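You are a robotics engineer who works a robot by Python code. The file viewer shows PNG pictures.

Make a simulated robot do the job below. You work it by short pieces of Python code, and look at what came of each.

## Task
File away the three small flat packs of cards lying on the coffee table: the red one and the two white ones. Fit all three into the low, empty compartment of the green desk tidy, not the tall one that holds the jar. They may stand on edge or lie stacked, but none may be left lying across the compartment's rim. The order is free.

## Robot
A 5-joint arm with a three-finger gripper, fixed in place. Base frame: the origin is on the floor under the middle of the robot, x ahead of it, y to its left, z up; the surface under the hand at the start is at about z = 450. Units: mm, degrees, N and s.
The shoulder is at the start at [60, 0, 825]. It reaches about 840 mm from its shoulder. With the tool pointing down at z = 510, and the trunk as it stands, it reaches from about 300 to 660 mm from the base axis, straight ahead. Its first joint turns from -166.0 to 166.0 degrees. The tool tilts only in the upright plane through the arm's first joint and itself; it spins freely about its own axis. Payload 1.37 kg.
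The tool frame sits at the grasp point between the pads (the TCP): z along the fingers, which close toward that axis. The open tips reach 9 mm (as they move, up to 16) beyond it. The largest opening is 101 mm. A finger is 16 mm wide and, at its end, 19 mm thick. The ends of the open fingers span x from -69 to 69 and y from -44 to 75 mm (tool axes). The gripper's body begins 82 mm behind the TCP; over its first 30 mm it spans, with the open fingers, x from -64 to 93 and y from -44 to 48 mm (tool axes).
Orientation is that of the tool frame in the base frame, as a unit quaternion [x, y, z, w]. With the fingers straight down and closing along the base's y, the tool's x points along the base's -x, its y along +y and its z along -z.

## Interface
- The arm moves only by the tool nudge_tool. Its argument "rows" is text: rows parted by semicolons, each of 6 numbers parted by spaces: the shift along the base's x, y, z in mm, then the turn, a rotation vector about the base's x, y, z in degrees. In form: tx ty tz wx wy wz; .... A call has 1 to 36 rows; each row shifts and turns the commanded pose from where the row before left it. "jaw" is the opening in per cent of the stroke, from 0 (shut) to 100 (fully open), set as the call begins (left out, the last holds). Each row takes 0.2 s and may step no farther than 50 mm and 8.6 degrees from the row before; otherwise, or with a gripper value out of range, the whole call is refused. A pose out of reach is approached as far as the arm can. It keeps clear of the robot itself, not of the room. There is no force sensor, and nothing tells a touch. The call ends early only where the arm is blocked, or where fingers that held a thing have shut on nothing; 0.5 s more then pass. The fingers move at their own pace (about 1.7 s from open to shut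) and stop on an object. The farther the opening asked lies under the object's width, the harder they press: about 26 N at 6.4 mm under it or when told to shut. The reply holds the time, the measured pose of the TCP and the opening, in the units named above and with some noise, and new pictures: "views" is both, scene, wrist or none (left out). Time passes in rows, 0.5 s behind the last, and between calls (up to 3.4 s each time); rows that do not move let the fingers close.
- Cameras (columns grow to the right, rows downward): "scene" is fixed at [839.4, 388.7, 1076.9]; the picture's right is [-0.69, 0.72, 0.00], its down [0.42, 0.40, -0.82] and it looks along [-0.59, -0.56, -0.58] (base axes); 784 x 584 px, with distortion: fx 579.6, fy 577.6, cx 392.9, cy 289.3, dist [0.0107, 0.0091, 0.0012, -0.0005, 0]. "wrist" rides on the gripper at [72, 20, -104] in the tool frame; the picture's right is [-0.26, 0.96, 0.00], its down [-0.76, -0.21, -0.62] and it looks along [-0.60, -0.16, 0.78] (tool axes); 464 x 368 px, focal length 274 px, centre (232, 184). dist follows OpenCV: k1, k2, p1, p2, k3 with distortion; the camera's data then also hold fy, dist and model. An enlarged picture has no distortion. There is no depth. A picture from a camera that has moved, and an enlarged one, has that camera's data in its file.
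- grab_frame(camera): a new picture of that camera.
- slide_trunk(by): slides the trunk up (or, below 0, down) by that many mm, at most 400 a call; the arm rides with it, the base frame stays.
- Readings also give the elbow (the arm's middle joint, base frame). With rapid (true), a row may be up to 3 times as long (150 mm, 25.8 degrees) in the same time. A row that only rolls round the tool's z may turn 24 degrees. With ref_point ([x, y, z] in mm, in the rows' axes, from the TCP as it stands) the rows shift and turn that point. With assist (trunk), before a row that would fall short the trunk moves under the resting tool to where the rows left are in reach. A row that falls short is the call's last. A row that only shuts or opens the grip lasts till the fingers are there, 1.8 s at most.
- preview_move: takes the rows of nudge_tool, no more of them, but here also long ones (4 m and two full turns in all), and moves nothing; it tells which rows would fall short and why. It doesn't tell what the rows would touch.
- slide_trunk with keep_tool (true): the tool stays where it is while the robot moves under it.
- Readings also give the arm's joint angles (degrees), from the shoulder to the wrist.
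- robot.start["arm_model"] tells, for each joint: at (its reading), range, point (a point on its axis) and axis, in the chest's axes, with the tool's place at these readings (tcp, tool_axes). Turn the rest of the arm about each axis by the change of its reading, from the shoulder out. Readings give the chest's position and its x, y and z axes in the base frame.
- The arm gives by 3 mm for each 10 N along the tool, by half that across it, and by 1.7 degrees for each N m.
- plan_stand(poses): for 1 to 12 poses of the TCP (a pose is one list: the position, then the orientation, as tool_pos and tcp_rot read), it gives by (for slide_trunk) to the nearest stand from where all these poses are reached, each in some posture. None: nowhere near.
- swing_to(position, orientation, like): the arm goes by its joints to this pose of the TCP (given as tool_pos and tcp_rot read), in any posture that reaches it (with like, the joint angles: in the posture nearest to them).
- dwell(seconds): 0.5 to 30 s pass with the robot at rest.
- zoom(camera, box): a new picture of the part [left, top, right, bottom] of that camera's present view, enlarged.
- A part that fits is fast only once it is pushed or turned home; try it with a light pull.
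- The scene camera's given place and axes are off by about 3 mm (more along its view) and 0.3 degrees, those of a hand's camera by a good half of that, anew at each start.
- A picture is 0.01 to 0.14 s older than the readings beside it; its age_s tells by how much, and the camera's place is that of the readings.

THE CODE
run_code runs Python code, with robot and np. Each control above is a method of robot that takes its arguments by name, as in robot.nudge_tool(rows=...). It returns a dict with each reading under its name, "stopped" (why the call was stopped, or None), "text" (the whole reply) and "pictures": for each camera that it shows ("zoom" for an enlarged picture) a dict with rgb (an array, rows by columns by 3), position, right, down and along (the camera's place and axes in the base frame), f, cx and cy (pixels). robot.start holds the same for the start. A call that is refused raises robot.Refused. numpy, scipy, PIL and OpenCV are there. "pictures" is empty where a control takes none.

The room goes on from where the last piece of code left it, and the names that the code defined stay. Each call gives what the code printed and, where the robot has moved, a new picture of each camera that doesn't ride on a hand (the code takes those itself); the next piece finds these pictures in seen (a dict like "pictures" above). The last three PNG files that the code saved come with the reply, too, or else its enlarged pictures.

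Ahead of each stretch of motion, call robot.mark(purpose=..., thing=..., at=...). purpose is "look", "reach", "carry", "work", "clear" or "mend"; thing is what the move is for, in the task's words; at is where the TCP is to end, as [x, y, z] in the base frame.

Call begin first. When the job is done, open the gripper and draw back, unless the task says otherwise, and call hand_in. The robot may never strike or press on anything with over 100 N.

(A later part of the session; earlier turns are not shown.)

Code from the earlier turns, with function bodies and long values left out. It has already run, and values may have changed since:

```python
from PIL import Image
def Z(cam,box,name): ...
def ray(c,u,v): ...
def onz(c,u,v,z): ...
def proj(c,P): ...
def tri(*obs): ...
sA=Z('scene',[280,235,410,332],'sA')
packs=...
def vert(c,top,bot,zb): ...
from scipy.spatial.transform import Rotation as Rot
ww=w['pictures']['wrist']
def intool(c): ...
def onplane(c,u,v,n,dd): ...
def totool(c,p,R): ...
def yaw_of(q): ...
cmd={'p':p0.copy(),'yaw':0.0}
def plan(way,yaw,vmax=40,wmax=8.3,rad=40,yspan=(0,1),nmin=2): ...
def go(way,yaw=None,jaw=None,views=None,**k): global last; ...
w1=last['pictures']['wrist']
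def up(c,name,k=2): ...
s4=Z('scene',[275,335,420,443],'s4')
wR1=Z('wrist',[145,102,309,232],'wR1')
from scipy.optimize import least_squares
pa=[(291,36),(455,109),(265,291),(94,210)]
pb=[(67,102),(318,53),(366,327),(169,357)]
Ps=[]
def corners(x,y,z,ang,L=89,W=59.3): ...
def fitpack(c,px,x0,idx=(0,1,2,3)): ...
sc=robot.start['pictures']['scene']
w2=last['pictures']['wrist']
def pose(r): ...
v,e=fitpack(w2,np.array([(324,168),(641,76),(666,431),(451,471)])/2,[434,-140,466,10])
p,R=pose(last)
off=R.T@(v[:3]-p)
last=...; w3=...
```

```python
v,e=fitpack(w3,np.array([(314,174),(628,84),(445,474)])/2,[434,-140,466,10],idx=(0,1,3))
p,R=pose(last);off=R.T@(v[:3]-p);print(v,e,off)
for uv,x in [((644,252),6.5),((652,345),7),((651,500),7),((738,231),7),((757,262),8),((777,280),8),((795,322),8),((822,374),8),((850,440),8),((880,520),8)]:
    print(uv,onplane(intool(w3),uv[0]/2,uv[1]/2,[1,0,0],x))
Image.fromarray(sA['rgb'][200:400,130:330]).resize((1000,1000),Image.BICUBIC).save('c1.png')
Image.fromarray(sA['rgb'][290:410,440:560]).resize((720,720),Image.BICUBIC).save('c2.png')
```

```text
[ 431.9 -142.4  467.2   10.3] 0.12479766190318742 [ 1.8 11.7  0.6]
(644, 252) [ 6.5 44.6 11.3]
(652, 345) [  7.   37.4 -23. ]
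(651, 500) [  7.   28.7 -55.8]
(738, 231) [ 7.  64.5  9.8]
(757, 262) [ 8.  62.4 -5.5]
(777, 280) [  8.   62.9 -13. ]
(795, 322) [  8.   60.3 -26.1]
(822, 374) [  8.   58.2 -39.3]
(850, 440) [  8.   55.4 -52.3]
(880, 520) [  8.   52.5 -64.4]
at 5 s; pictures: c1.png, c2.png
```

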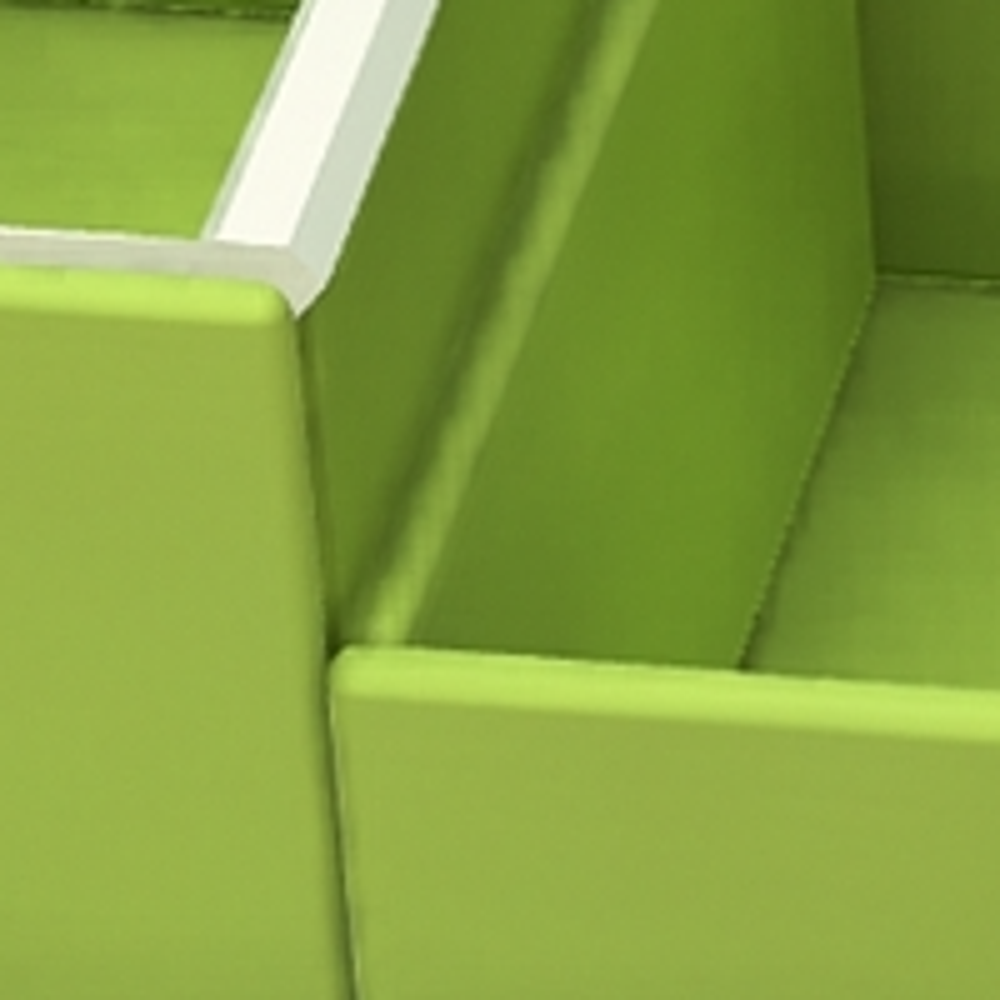

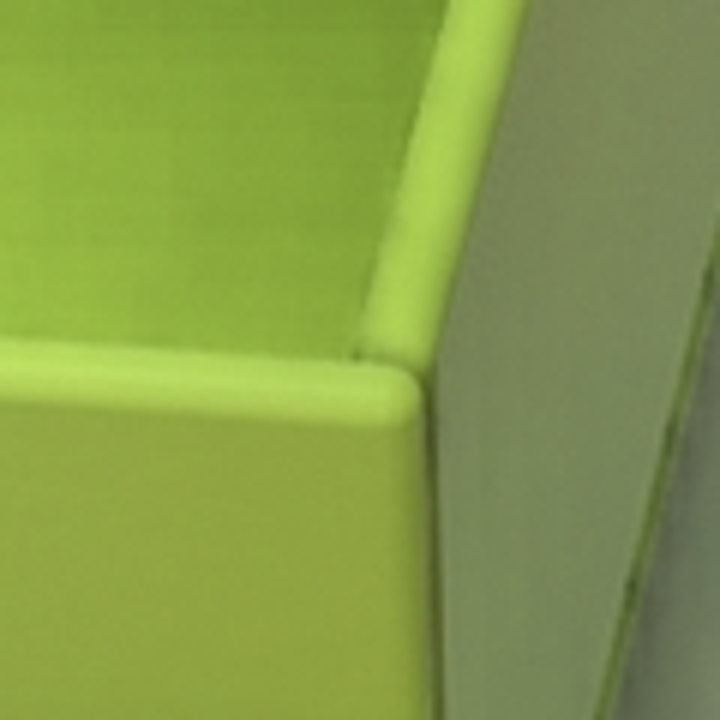

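```python
robot.mark(purpose='carry',thing='red pack of cards',at=[267.7,-245.9,523])
go([(432,-155,565),(267.7,-245.9,572),(267.7,-245.9,553)],yaw=-143.1,views='wrist',rad=55,yspan=(0.13,1))
w4=last['pictures']['wrist'];up(w4,'w4');p4,R4=pose(last)
s7=Z('scene',[280,225,410,322],'s7')
```

```text
25 rows; stopped None pos [266.7, -247.0, 554.8] yaw -143.2 gap 81.1 j [50.0, 43.3, 0.0, 130.0, 0.0, 6.6, 93.1] t 10.5
s7 (585, 784, 3) 3481.8 679.4 387.5
at 10 s; pictures: scene, w4.png, s7.png
```

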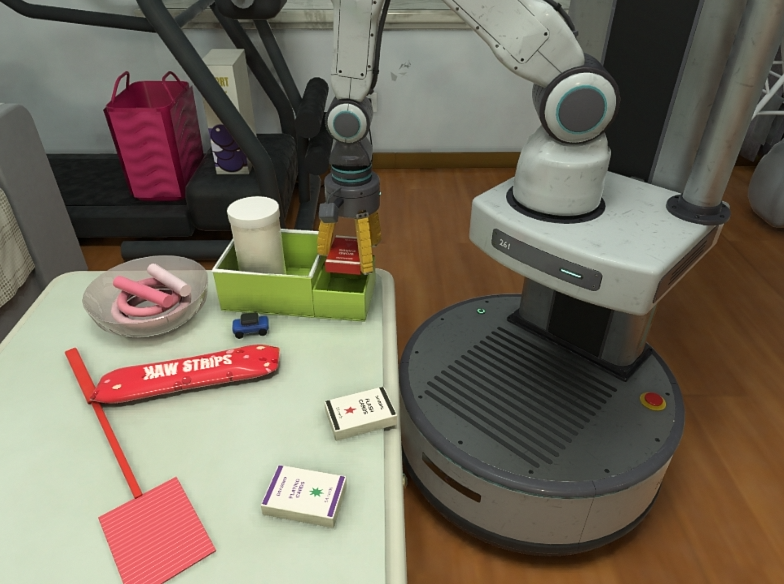

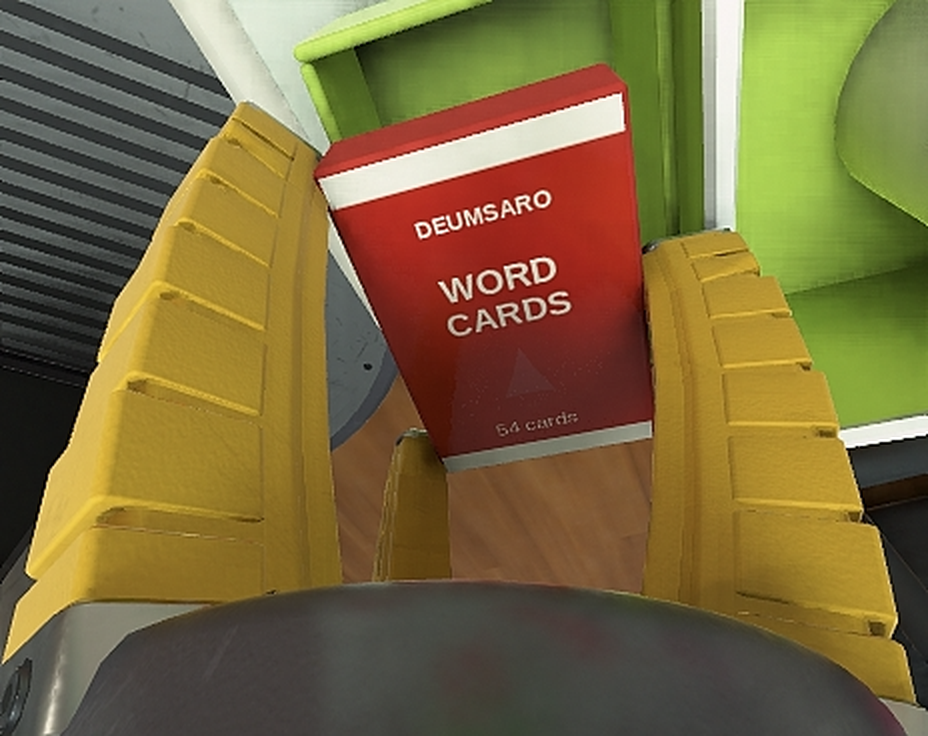

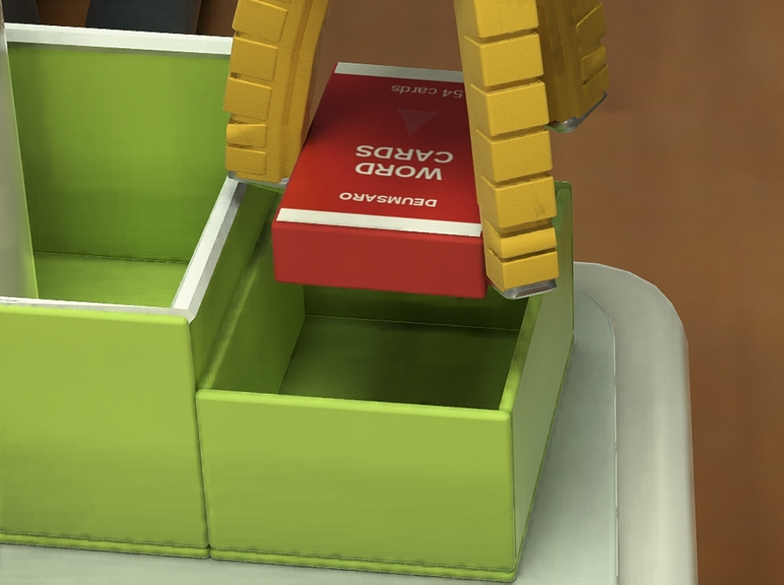

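```python
wL=Z('wrist',[125,0,238,90],'wL');up(wL,'wL')
wH=Z('wrist',[275,30,401,130],'wH');up(wH,'wH')
c=totool(s7,p4,R4)
print(R4.round(4).tolist())
ct=intool(w4)
for nm,a,b in [('pack top tall-side',(628/2,84/2),(272,222)),('pack bottom tall-side',(603/2,61/2),(276,281)),('low outer corner',(295/2,45/2),(511,412))]:
    print(nm,tri((ct,*a),(c,*b)))
```

```text
wL (368, 464, 3) 1119.2 438.5 752.4
wH (368, 464, 3) 1007.3 -158.1 566.7
[[0.8004, 0.5995, 0.0], [0.5995, -0.8004, 0.0], [0.0, 0.0, -1.0]]
pack top tall-side (array([45.7, 43.6, -0.1]), [1.9, 1.9])
pack bottom tall-side (array([46.4, 43.4, 19. ]), [2.1, 2.1])
low outer corner (array([ 63.3, -23.6,  45.8]), [0.5, 0.5])
at 10 s; pictures: wL.png, wH.png
```

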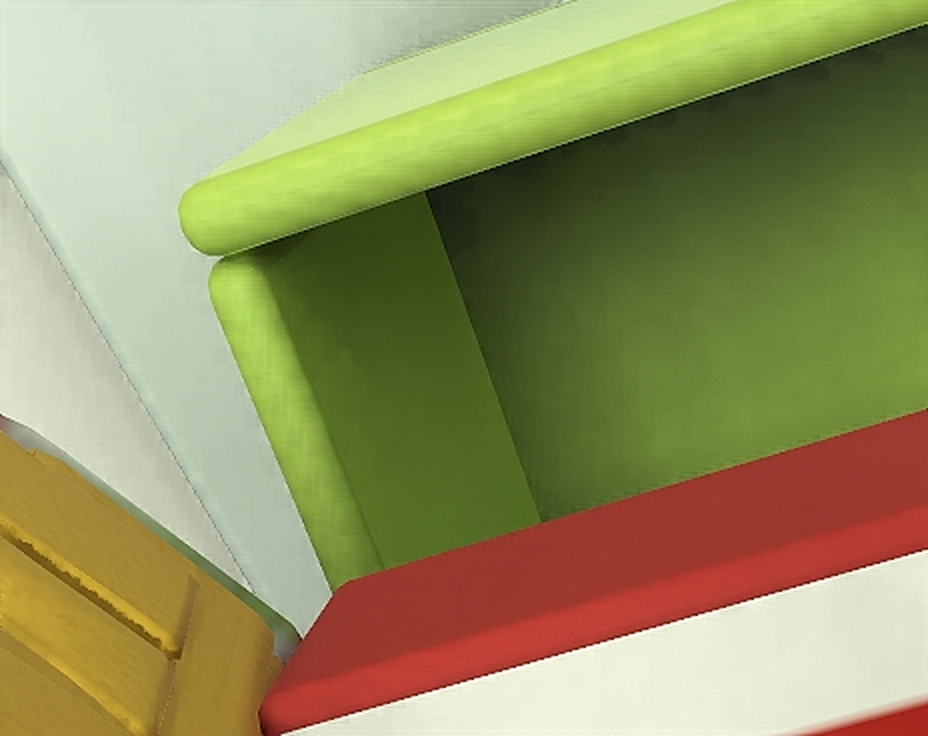

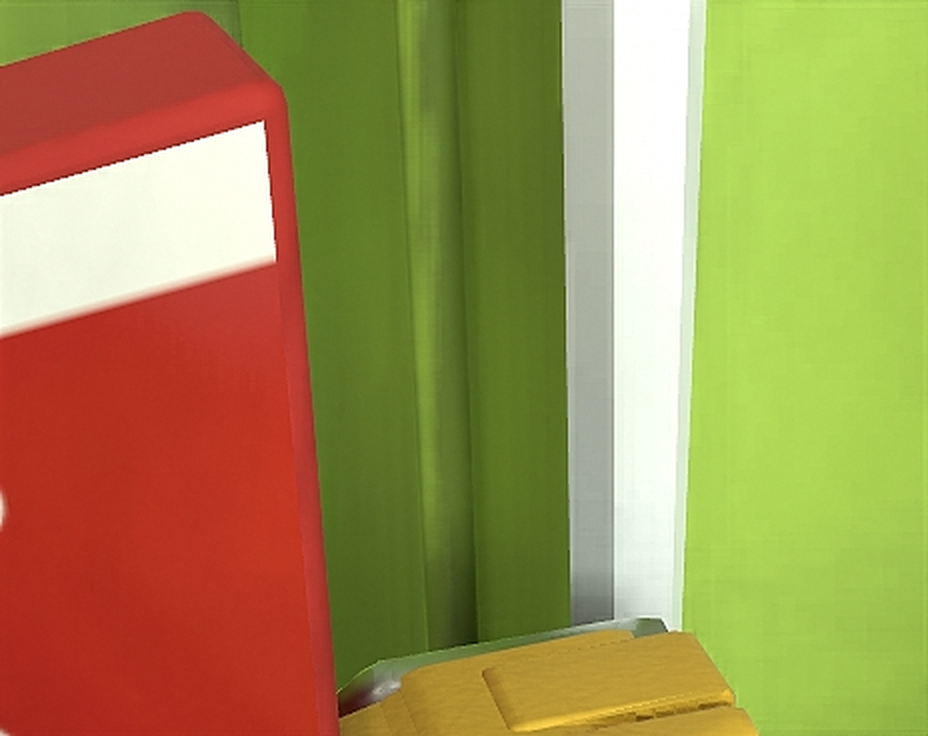

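```python
cL=intool(wL);cH=intool(wH)
for zr in (46,48):
    print('rim z',zr)
    print(' low inner',onz(cL,272/2,280/2,zr+1),onz(cL,385/2,565/2,zr+1),' outer',onz(cL,210/2,295/2,zr+1),onz(cL,332/2,590/2,zr+1))
    print(' floor line',onz(cL,426/2,192/2,zr+56),onz(cL,541/2,520/2,zr+56))
    print(' near wall inner',onz(cL,280/2,240/2,zr+1),onz(cL,920/2,27/2,zr+1))
    print(' ledge inner',onz(cH,398/2,5/2,zr+1),onz(cH,428/2,645/2,zr+1),'tall wall',onz(cH,458/2,5/2,zr+1),onz(cH,478/2,640/2,zr+1))
    print(' white lower',onz(cH,561/2,5/2,zr-21.5),onz(cH,570/2,620/2,zr-21.5),' white upper',onz(cH,611/2,5/2,zr-25.5),onz(cH,613/2,615/2,zr-25.5))
    print(' floor line tall side',onz(cH,240/2,20/2,zr+56))
print('pack',onz(cL,258/2,715/2,1),onz(cH,288/2,95/2,1),onz(cH,338/2,730/2,1),onz(cL,341/2,583/2,20),onz(cH,198/2,8/2,20))
print('scene: pack top',[onz(c,*q,1.5) for q in [(272,222),(483,237),(336,62)]])
print('scene: finger',[onplane(c,*q,[1,0,0],8) for q in [(226,170),(224,112),(229,55)]])
print('scene: rim',[onz(c,*q,47) for q in [(197,390),(511,412),(502,409),(572,183)]],'white',[onz(c,*q,24) for q in [(196,316),(247,188)]])
```

```text
rim z 46
 low inner [ 57.1 -21.7  47. ] [ 40.2 -21.6  47. ]  outer [ 57.4 -25.6  47. ] [ 39.7 -25.6  47. ]
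 floor line [ 54.2 -22.4 102. ] [ 28.5 -22.4 102. ]
 near wall inner [ 58.9 -20.3  47. ] [59.1 18.9 47. ]
 ledge inner [36.5 59.  47. ] [-10.2  58.9  47. ] tall wall [35.5 62.8 47. ] [-10.8  62.7  47. ]
 white lower [39.4 62.  24.5] [ 1.4 62.4 24.5]  white upper [39.7 63.3 20.5] [ 3.2 63.7 20.5]
 floor line tall side [ 26.1  59.3 102. ]
rim z 48
 low inner [ 56.9 -22.2  49. ] [ 39.8 -22.2  49. ]  outer [ 57.2 -26.2  49. ] [ 39.3 -26.2  49. ]
 floor line [ 54.  -22.9 104. ] [ 28.  -22.8 104. ]
 near wall inner [ 58.8 -20.9  49. ] [58.9 18.9 49. ]
 ledge inner [36.1 59.5 49. ] [-11.3  59.4  49. ] tall wall [35.  63.4 49. ] [-11.9  63.3  49. ]
 white lower [38.9 62.6 26.5] [ 0.3 63.  26.5]  white upper [39.2 64.  22.5] [ 2.1 64.4 22.5]
 floor line tall side [ 25.7  59.7 104. ]
pack [ 45.3 -17.2   1. ] [44.9 41.9  1. ] [11.  41.9  1. ] [ 45.7 -16.7  20. ] [45.6 41.6 20. ]
scene: pack top [array([43.1, 46.2,  1.5]), array([ 43.5, -13.4,   1.5]), array([-46. ,  46.3,   1.5])]
scene: finger [array([ 8. , 67.9,  7.7]), array([  8. ,  66.9, -11.7]), array([  8. ,  64.1, -30.6])]
scene: rim [array([62.4, 66.6, 47. ]), array([ 62.1, -22.9,  47. ]), array([ 61. , -20.2,  47. ]), array([-59.1, -22.2,  47. ])] white [array([59. , 65.8, 24. ]), array([-8.4, 66.6, 24. ])]
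at 10 s; pictures: none, as the robot has not moved
```

```python
ex=R4[:,0];ey=R4[:,1]
tgt=cmd['p']-3.4*ey+0.5*ex+np.array([0,0,-30.5])
robot.mark(purpose='carry',thing='red pack of cards',at=tgt.tolist())
go([tgt+[0,0,25],tgt],views='wrist',vmax=7,rad=4)
w5=last['pictures']['wrist'];p5,R5=pose(last)
wL=Z('wrist',[125,0,238,90],'wL');up(wL,'wL')
wH=Z('wrist',[290,30,416,130],'wH');up(wH,'wH')
s8=Z('scene',[280,225,410,322],'s8')
```

```text
6 rows; stopped None pos [265.4, -243.3, 523.4] yaw -143.0 gap 81.1 j [49.6, 49.0, 0.0, 129.7, 0.0, 1.2, 93.4] t 12.0
wL (368, 464, 3) 1119.2 438.5 752.4
wH (368, 464, 3) 1007.3 -213.3 566.7
s8 (585, 784, 3) 3481.8 679.4 387.5
at 12 s; pictures: scene, wL.png, wH.png, s8.png
```

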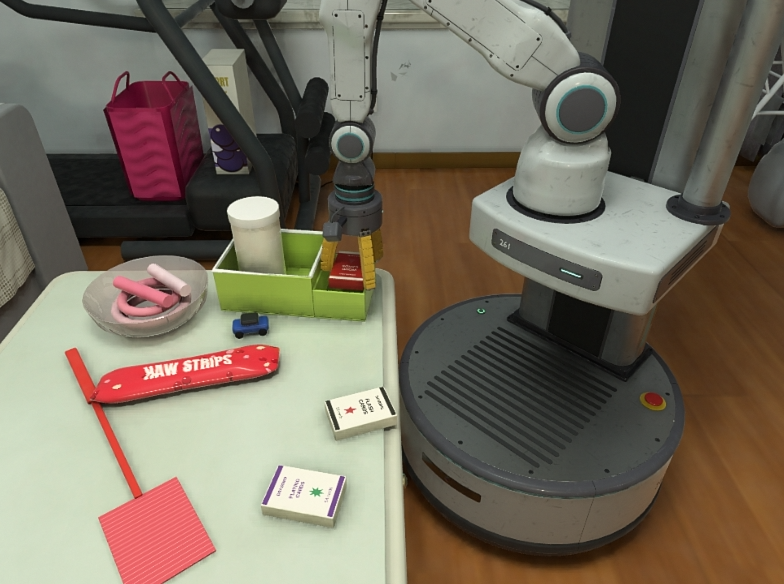

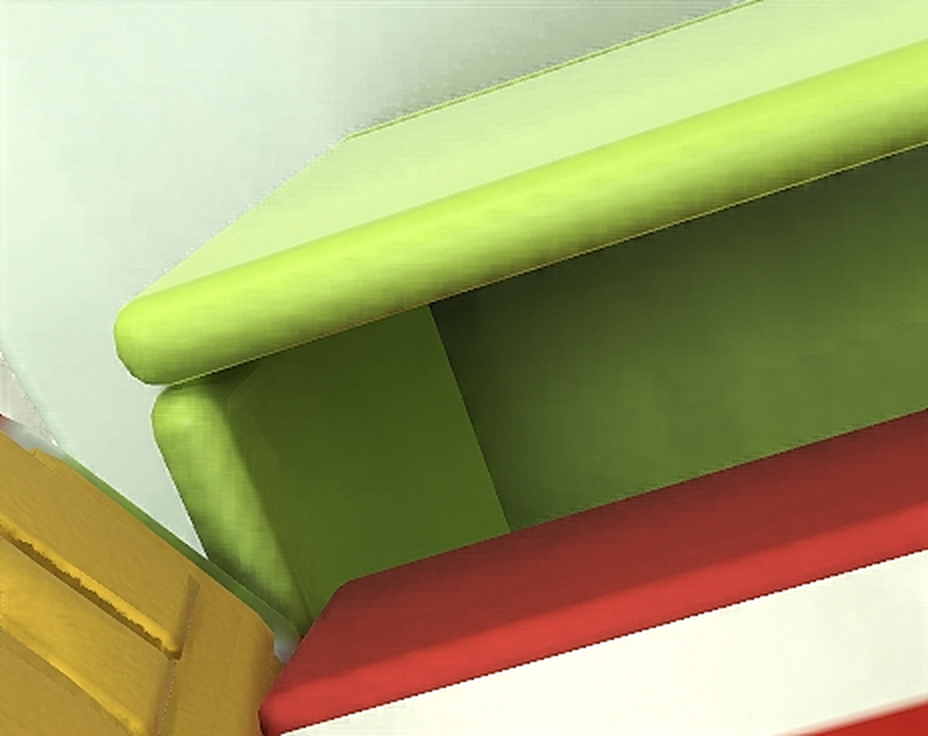

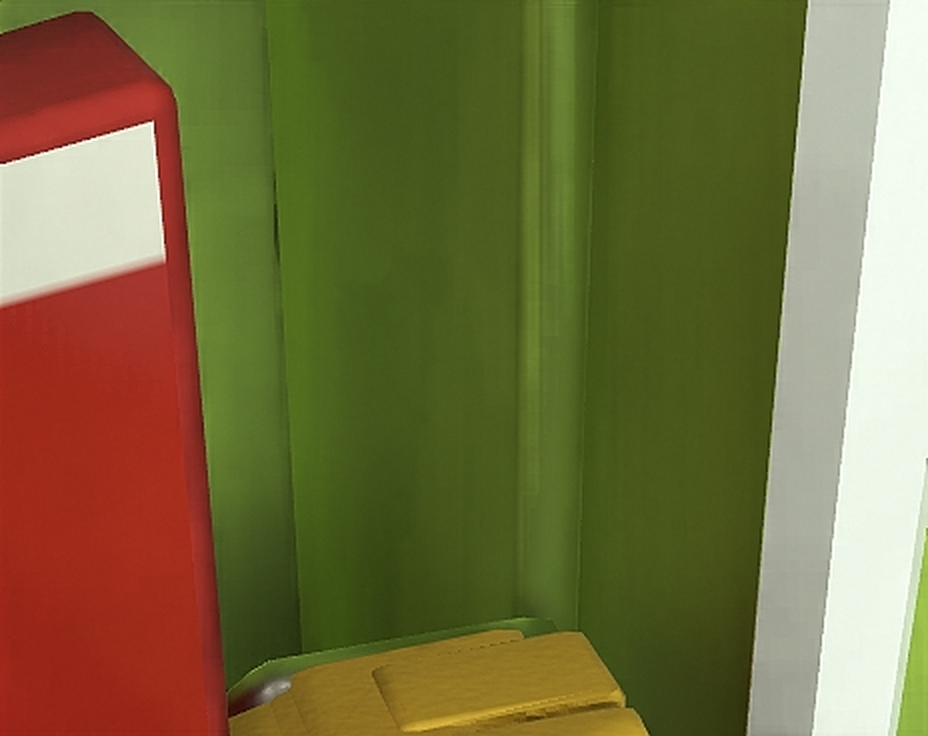

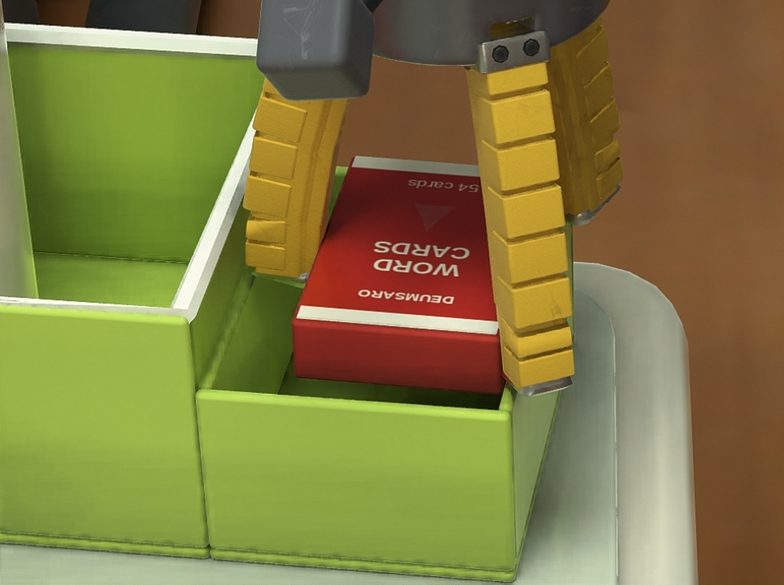

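```python
cL=intool(wL);cH=intool(wH)
for zr in (15.5,17):
    print('rim z',zr)
    print(' low inner',onz(cL,226/2,410/2,zr+1),onz(cL,312/2,620/2,zr+1))
    print(' floor line',onz(cL,430/2,305/2,zr+55),onz(cL,511/2,530/2,zr+55),onz(cH,280/2,300/2,zr+55))
    print(' near wall inner',onz(cL,280/2,352/2,zr+1))
    print(' ledge inner',onz(cH,520/2,5/2,zr+1),'tall wall',onz(cH,597/2,5/2,zr+1),onz(cH,578/2,620/2,zr+1))
    print(' white lower',onz(cH,807/2,5/2,zr-21.5),onz(cH,747/2,730/2,zr-21.5))
```

```text
rim z 15.5
 low inner [ 55.5 -17.8  16.5] [ 45.1 -17.9  16.5]
 floor line [ 50.5 -18.3  70.5] [ 35.1 -18.2  70.5] [ 9.1 63.3 70.5]
 near wall inner [ 57.2 -14.1  16.5]
 ledge inner [40.5 62.9 16.5] tall wall [39.4 66.8 16.5] [ 3.9 66.9 16.5]
 white lower [43.2 66.7 -6. ] [ 7.8 67.  -6. ]
rim z 17
 low inner [ 55.3 -18.3  18. ] [ 44.8 -18.4  18. ]
 floor line [ 50.3 -18.6  72. ] [ 34.8 -18.6  72. ] [ 8.5 63.6 72. ]
 near wall inner [ 57.  -14.6  18. ]
 ledge inner [40.1 63.4 18. ] tall wall [39.  67.4 18. ] [ 3.  67.5 18. ]
 white lower [42.7 67.4 -4.5] [ 6.8 67.7 -4.5]
at 12 s; pictures: none, as the robot has not moved
```

```python
place=cmd['p'].copy()
robot.mark(purpose='clear',thing='red pack of cards',at=place.tolist())
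last=robot.nudge_tool(rows='0 0 0 0 0 0',jaw=86,views='wrist');print(last['text'])
up(last['pictures']['wrist'],'w6')
s9=Z('scene',[280,225,410,322],'s9')
```

```text
clock: 12.9
tool_pos: [265.3, -243.5, 523.3]
tcp_rot: [0.948, 0.317, -0.001, -0.001]
finger_gap: 85.5
joint angles: [49.7, 49.0, 0.0, 129.7, 0.0, 1.3, 93.3]
elbow: [240.7, -210.9, 1019.6]
joints allow a turn about the tool's z of: [70.0, -260.0]
trunk travel left (down, up): [-224.0, 366.0]
chest position: [-0.8, -0.4, 825.5]
chest axes: [[1.0, 0.0, 0.0004], [0.0, 1.0, 0.0002], [-0.0004, -0.0002, 1.0]]
s9 (585, 784, 3) 3481.8 679.4 387.5
at 13 s; pictures: scene, w6.png, s9.png
```

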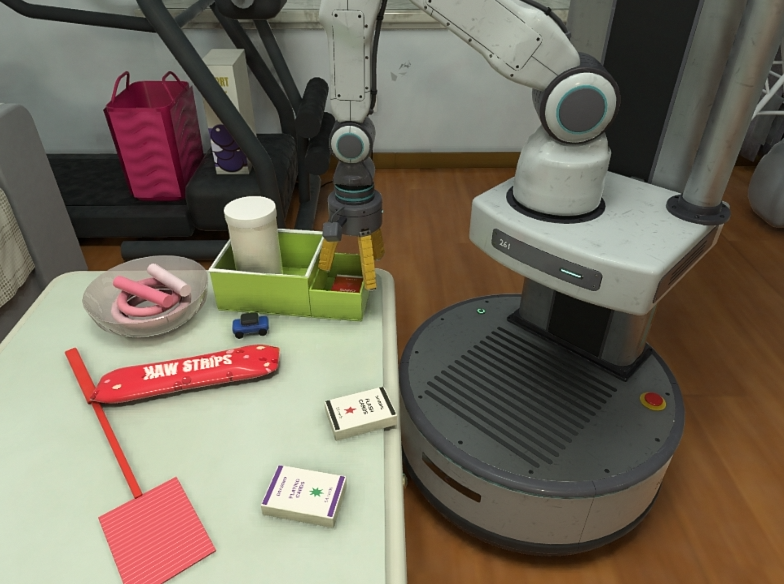

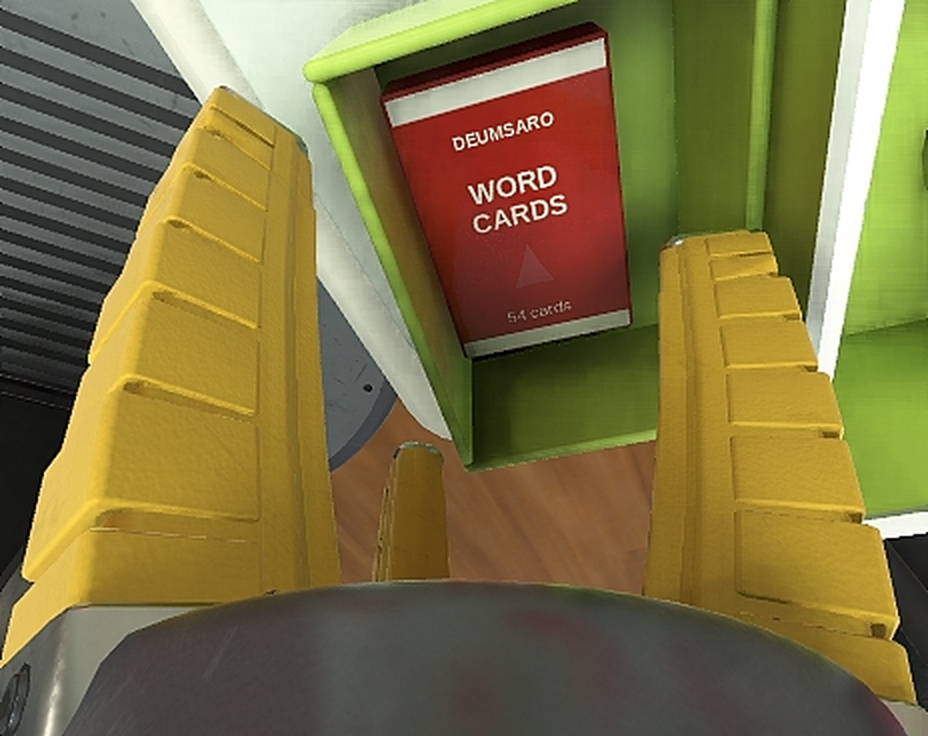

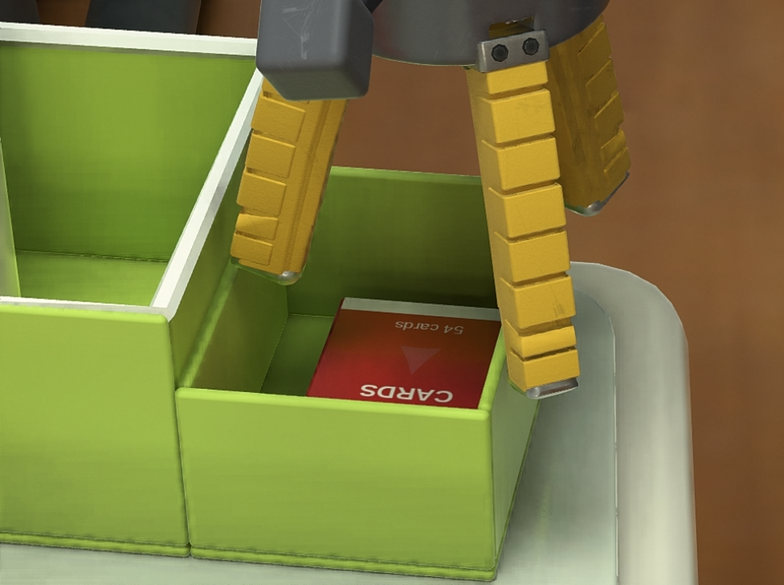

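```python
w6=last['pictures']['wrist'];c6=intool(w6);p6,R6=pose(last)
for uv,x in [((662,252),6.5),((659,300),7),((659,345),7),((652,500),7),((766,233),7),((776,266),8),((794,282),8),((806,322),8),((830,376),8)]:
    print(uv,onplane(c6,uv[0]/2,uv[1]/2,[1,0,0],x))
print('low inner',[onz(c6,u/2,v/2,16.5) for u,v in [(327,85),(400,280),(472,463)]])
print('low outer',[onz(c6,u/2,v/2,16.5) for u,v in [(312,92),(466,469)]])
print('tall wall',[onz(c6,u/2,v/2,16.5) for u,v in [(777,2),(763,230)]],'white',[onz(c6,u/2,v/2,-6) for u,v in [(847,2),(812,300)]])
v,e=fitpack(w6,np.array([(380,98),(607,33),(632,326),(466,359)])/2,[275,-255,470,-143]);print(v,e,R6.T@(v[:3]-p6))
s10=Z('scene',[240,370,420,535],'s10')
```

```text
(662, 252) [ 6.5 48.1  9.4]
(659, 300) [ 7.  42.3 -9.5]
(659, 345) [  7.   38.6 -23.4]
(652, 500) [  7.   28.8 -55.9]
(766, 233) [ 7.  68.9  6.2]
(776, 266) [ 8.  64.7 -8.4]
(794, 282) [  8.   65.1 -14.8]
(806, 322) [  8.   61.7 -26.7]
(830, 376) [  8.   59.  -40.1]
low inner [array([ 56.9, -12.3,  16.5]), array([ 11.8, -13. ,  16.5]), array([-57.6, -13. ,  16.5])]
low outer [array([ 56.5, -15.7,  16.5]), array([-59.8, -15.6,  16.5])]
tall wall [array([47.8, 72.5, 16.5]), array([ 1.9, 72.8, 16.5])] white [array([49.6, 72.7, -6. ]), array([-3.8, 73.5, -6. ])]
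[ 277.8 -256.4  471.6 -143.8] 0.596620582494154 [ 2.3 18.  51.6]
s10 (585, 784, 3) 2055.8 614.6 -286.5
at 13 s; pictures: s10.png
```

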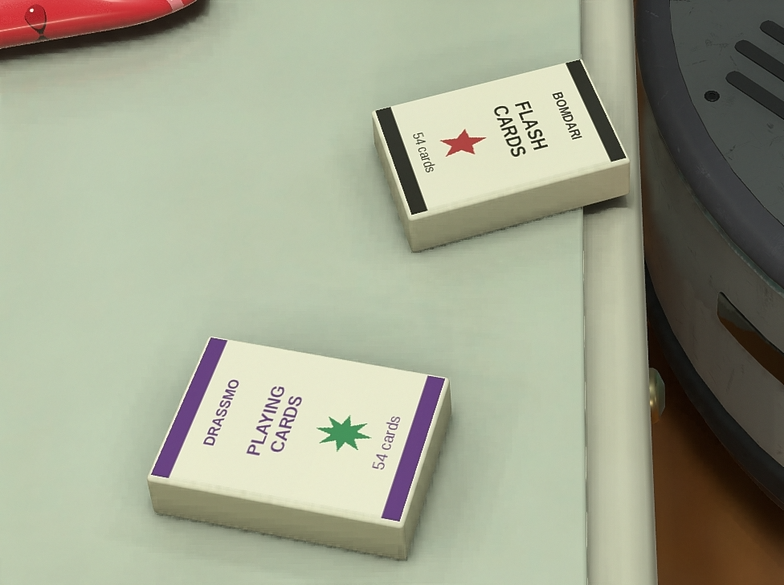

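```python
c8=totool(s8,p5,R5)
print('pair gripping',onplane(c8,574,372,[1,0,0],49),onplane(c8,573,318,[1,0,0],49),'released',onplane(c8,579,376,[1,0,0],53),'pack edges',onz(c8,293,319,1.5),'far',onplane(c8,621,185,[1,0,0],-53),onplane(c8,630,172,[1,0,0],-57))
print('single',onplane(c8,247,265,[1,0,0],6),onplane(c8,231,256,[1,0,0],6))
def grasp_xy(x,y,ang,off=12.3):
    return np.array([x+off*np.sin(np.radians(ang)),y-off*np.cos(np.radians(ang))])
g=grasp_xy(458.6,-36.5,-26.6);print(g)
robot.mark(purpose='clear',thing='red pack of cards',at=[float(place[0]-2),float(place[1]+2.5),560])
go([(place[0]-2,place[1]+2.5,560)],vmax=18)
robot.mark(purpose='reach',thing='white pack of cards (Flash Cards)',at=[float(g[0]),float(g[1]),470])
go([(place[0]+8,place[1]+18,580),(g[0],g[1],570),(g[0],g[1],500)],yaw=-26.6,jaw=98,views='wrist',rad=55,yspan=(0.0,0.95))
w7=last['pictures']['wrist'];up(w7,'w7')
```

```text
pair gripping [ 49.  -35.2   9. ] [ 49.  -35.3  -9.4] released [ 53.  -37.2   7.4] pack edges [42.9 45.9  1.5] far [-53.  -34.8  10.8] [-57.  -37.1   8.4]
single [ 6.  68.   9.1] [ 6.  72.6  6.2]
[453.1 -47.5]
3 rows; stopped None pos [264.5, -241.0, 560.3] yaw -143.0 gap 85.5 j [49.8, 42.1, 0.0, 131.5, 0.0, 6.4, 93.2] t 14.0
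17 rows; stopped None pos [451.9, -48.6, 499.8] yaw -26.6 gap 97.2 j [7.0, 56.4, 0.0, 110.1, 0.0, 13.7, 19.6] t 17.7
at 18 s; pictures: scene, w7.png
```

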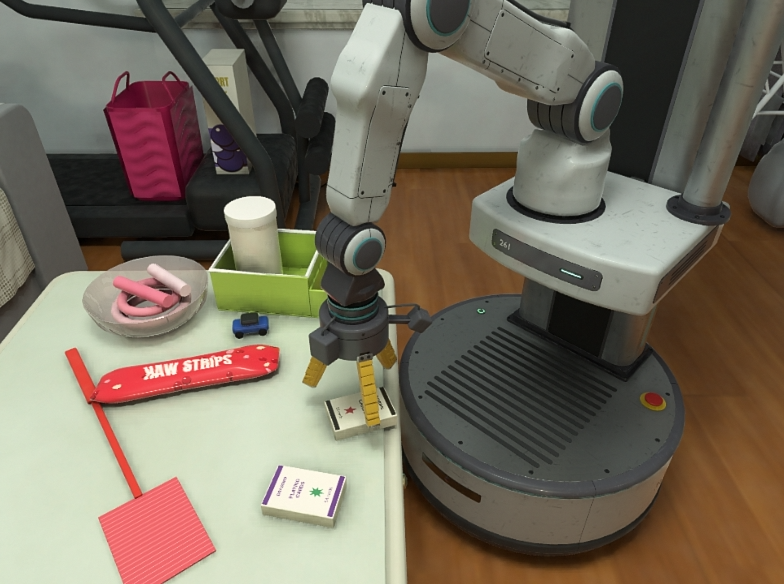

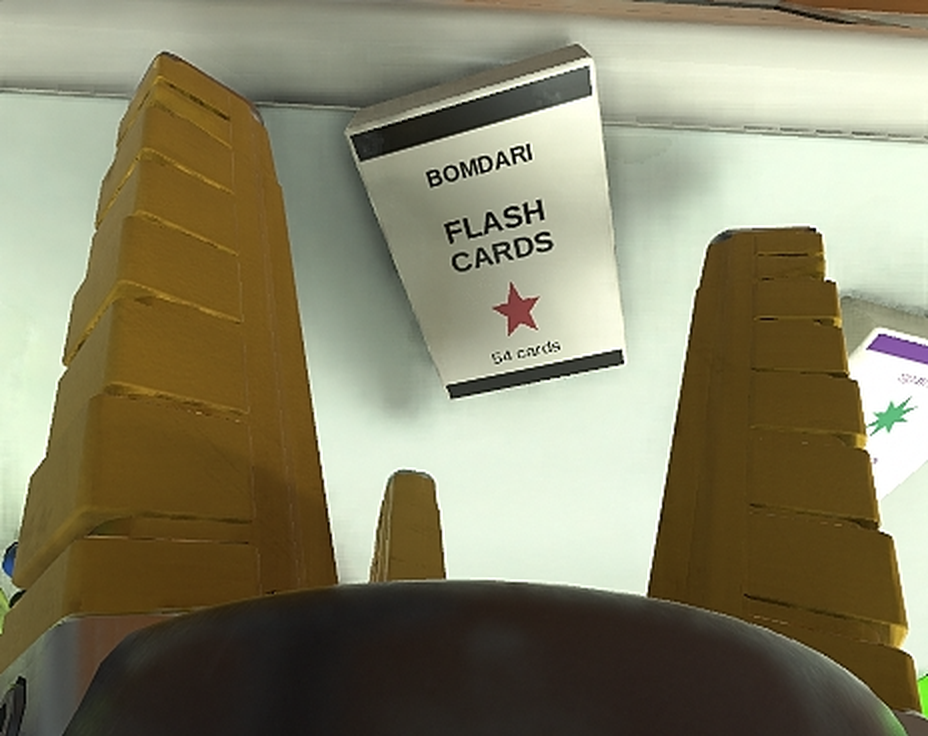

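```python
v,e=fitpack(w7,np.array([(344,132),(593,58),(626,364),(447,401)])/2,[459,-37,466,-26.6])
p,R=pose(last);print(v,e,R.T@(v[:3]-p))
g=grasp_xy(v[0],v[1],v[3]);print(g)
if np.linalg.norm(g-cmd['p'][:2])<5 and abs(v[2]-466.7)<2:
    go([(g[0],g[1],471)],yaw=v[3],vmax=12)
    last=robot.nudge_tool(rows='0 0 0 0 0 0',jaw=76,views='wrist');print(last['tool_pos'],last['finger_gap'])
    w8=last['pictures']['wrist'];up(w8,'w8')
    s11=Z('scene',[290,350,435,458],'s11')
```

```text
[459.1 -36.9 466.  -26.9] 0.3016486601053714 [-1.4 13.7 33.8]
[453.6 -47.9]
4 rows; stopped None pos [452.5, -48.2, 468.9] yaw -26.7 gap 97.2 j [7.0, 61.3, 0.0, 107.9, 0.0, 11.0, 19.7] t 18.8
[453.0, -48.3, 470.7] 79.0
s11 (585, 784, 3) 3136.2 556.1 -329.4
at 20 s; pictures: scene, w8.png, s11.png
```

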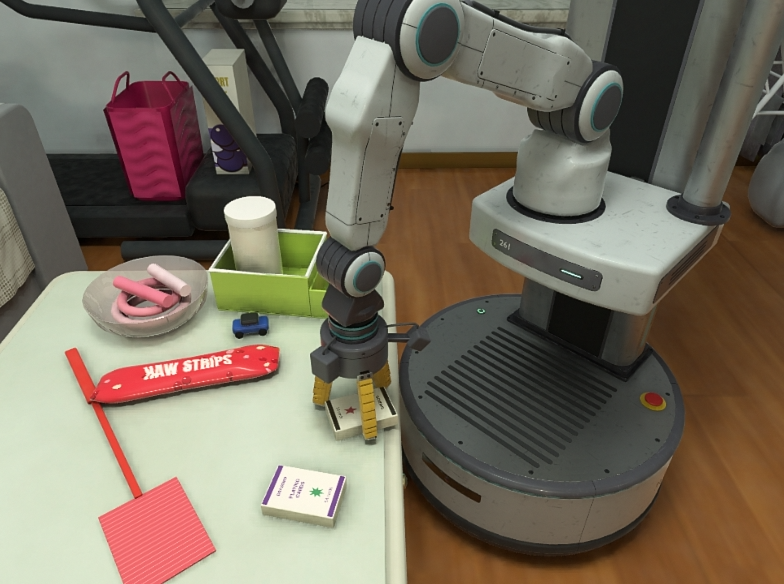

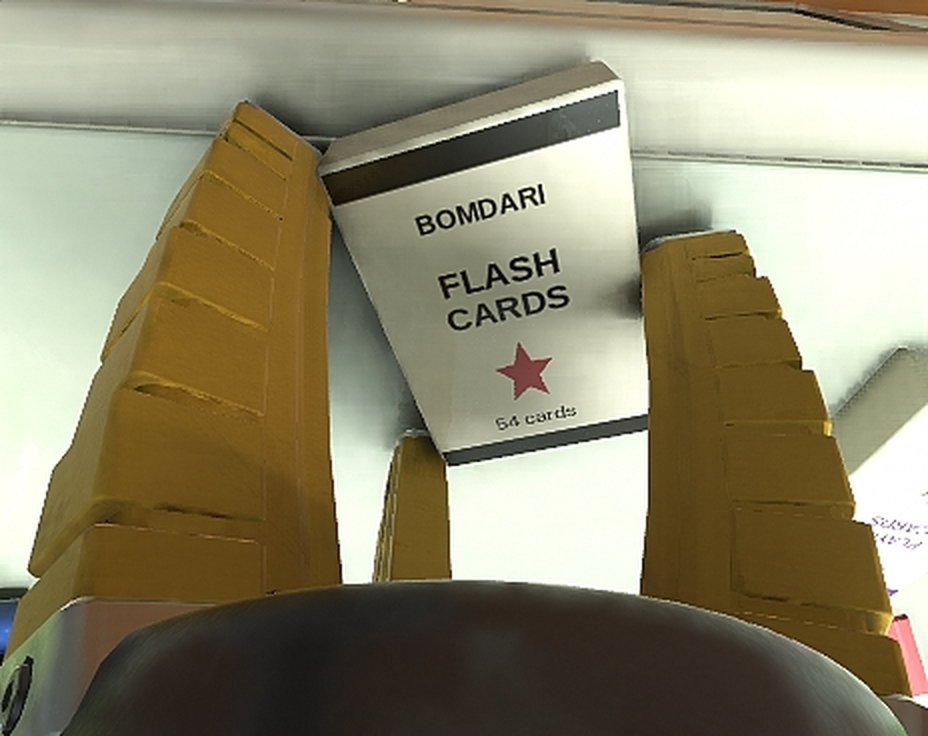

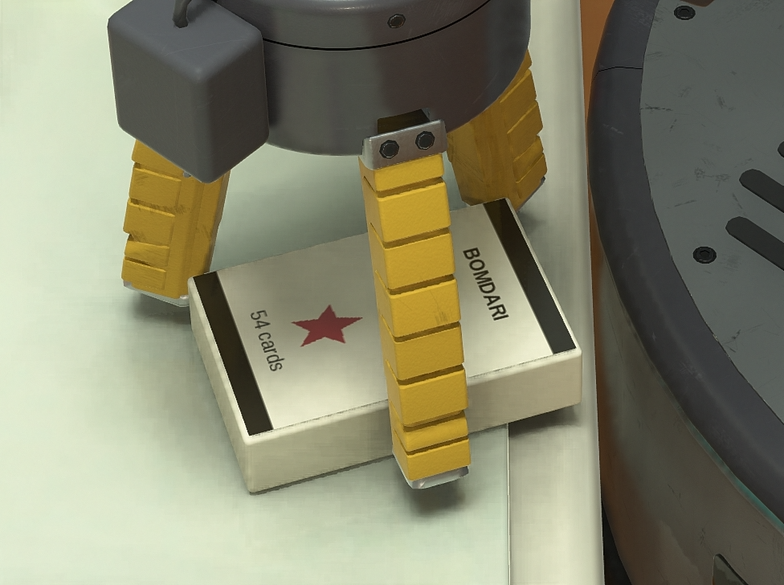

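```python
c=intool(w8)
print([onz(c,u/2,v/2,4.2) for u,v in [(317,170),(623,81),(446,468),(636,240)]])
robot.mark(purpose='carry',thing='white pack of cards (Flash Cards)',at=[283.3,-267.5,523])
go([(450,-52,560),(283.3,-267.5,578),(283.3,-267.5,553)],yaw=36.5,views='wrist',rad=55,yspan=(0.15,0.95),vmax=36)
w9=last['pictures']['wrist'];up(w9,'w9');p9,R9=pose(last)
s12=Z('scene',[280,225,410,322],'s12')
```

```text
[array([ 45.1, -17.1,   4.2]), array([45.1, 41.8,  4.2]), array([-44.3, -17.5,   4.2]), array([13.8, 41.7,  4.2])]
14 rows; stopped None pos [282.8, -269.6, 552.8] yaw 36.3 gap 79.0 j [50.3, 45.1, 0.0, 123.4, 0.0, 11.7, -86.7] t 23.6
s12 (585, 784, 3) 3481.8 679.4 387.5
at 24 s; pictures: scene, w9.png, s12.png
```

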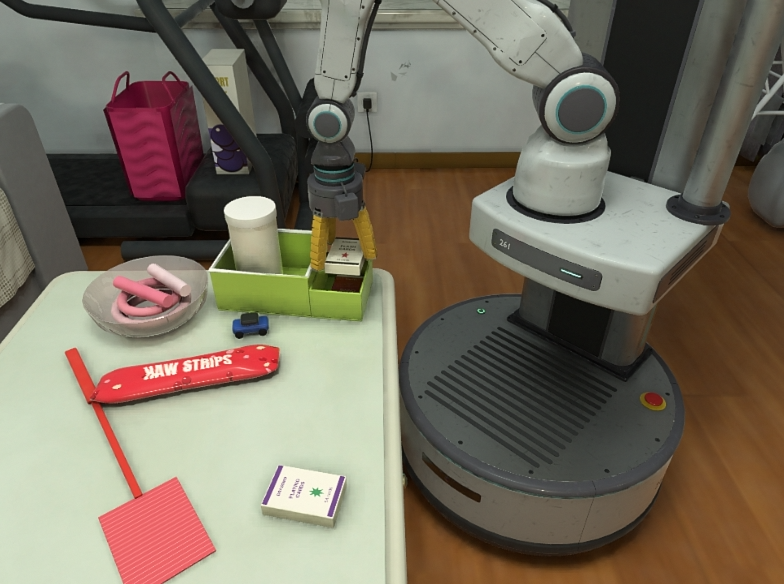

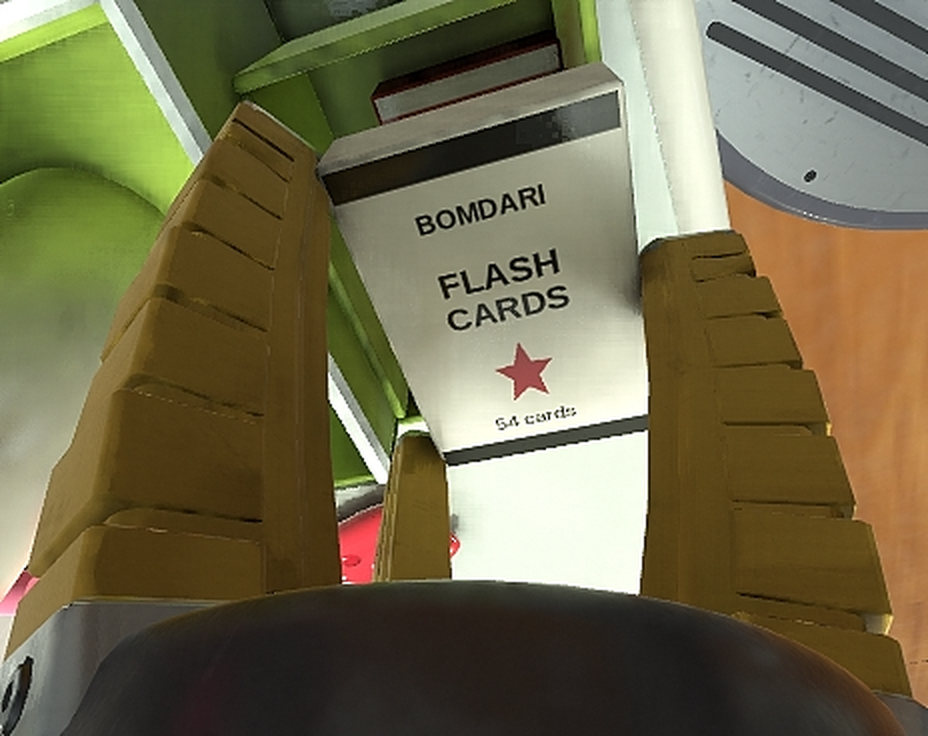

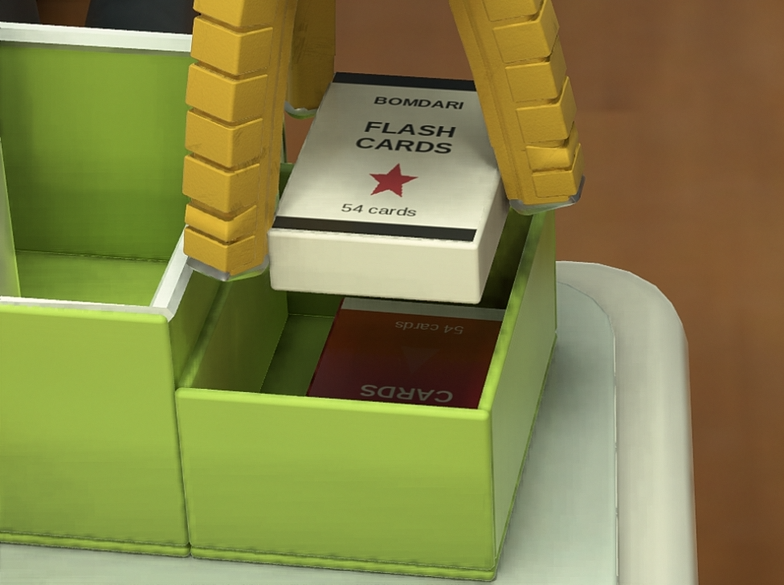

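```python
wH=Z('wrist',[245,0,333,70],'wH');up(wH,'wH')
c=intool(w9);zr=45.3
print('white',[onz(c,u/2,v/2,zr-21.5) for u,v in [(130,0),(212,140),(335,362),(391,463)]])
print('low outer',[onz(c,u/2,v/2,zr+1) for u,v in [(595,2),(600,58)]],'inner',[onz(c,u/2,v/2,zr+1) for u,v in [(578,2),(584,62)]])
print('end wall inner',[onz(c,u/2,v/2,zr+1) for u,v in [(255,89),(515,2)]])
print('red',[onz(c,u/2,v/2,552.8-471.6) for u,v in [(371,98),(560,41)]])
cs=totool(s12,p9,R9)
print('scene pack',[onz(cs,*q,5) for q in [(268,228),(480,243)]],'finger',onplane(cs,184,255,[1,0,0],-50))
print('scene rim',[onz(cs,*q,zr) for q in [(176,388),(492,410),(482,407)]],'white',[onz(cs,*q,zr-23) for q in [(173,315),(194,272)]])
```

```text
wH (368, 464, 3) 1439.0 -67.7 967.3
white [array([ 79.8, -44.9,  23.8]), array([ 52.5, -43.6,  23.8]), array([-12.6, -42.6,  23.8]), array([-58.1, -41.8,  23.8])]
low outer [array([52.7, 45.6, 46.3]), array([41.1, 45.4, 46.3])] inner [array([53.8, 41.9, 46.3]), array([41.3, 41.6, 46.3])]
end wall inner [array([ 57.1, -38. ,  46.3]), array([57.6, 28. , 46.3])]
red [array([ 41.8, -18.3,  81.2]), array([41.4, 40.5, 81.2])]
scene pack [array([-38.6, -20.8,   5. ]), array([-38.8,  39.6,   5. ])] finger [-50.  -42.4   8.4]
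scene rim [array([-62.6, -44.8,  45.3]), array([-61.8,  45.6,  45.3]), array([-60.8,  42.6,  45.3])] white [array([-59.6, -44.3,  22.3]), array([-37.7, -43.8,  22.3])]
at 24 s; pictures: wH.png
```

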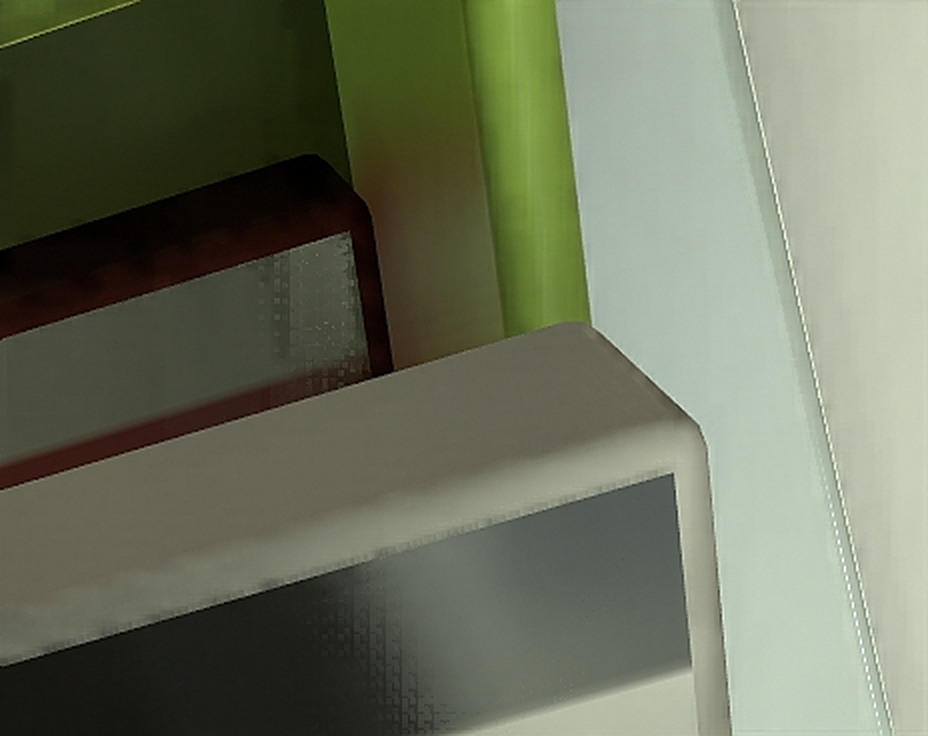

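```python
ex=R9[:,0].copy();ey=R9[:,1].copy();ex[2]=ey[2]=0
tgt=cmd['p']-1.4*ey-1.0*ex;tgt[2]=523
robot.mark(purpose='carry',thing='white pack of cards (Flash Cards)',at=tgt.tolist())
go([tgt+[0,0,25],tgt],yaw=37.3,views='wrist',vmax=7,rad=4,yspan=(0,0.4))
w10=last['pictures']['wrist'];p10,R10=pose(last);up(w10,'w10')
wH=Z('wrist',[255,0,343,70],'wH');up(wH,'wH')
s13=Z('scene',[280,225,410,322],'s13')
```

```text
6 rows; stopped None pos [284.6, -268.6, 522.7] yaw 37.2 gap 79.0 j [50.0, 50.2, 0.0, 122.3, 0.0, 7.7, -87.4] t 25.2
wH (368, 464, 3) 1439.0 -120.2 967.3
s13 (585, 784, 3) 3481.8 679.4 387.5
at 25 s; pictures: scene, w10.png, wH.png, s13.png
```

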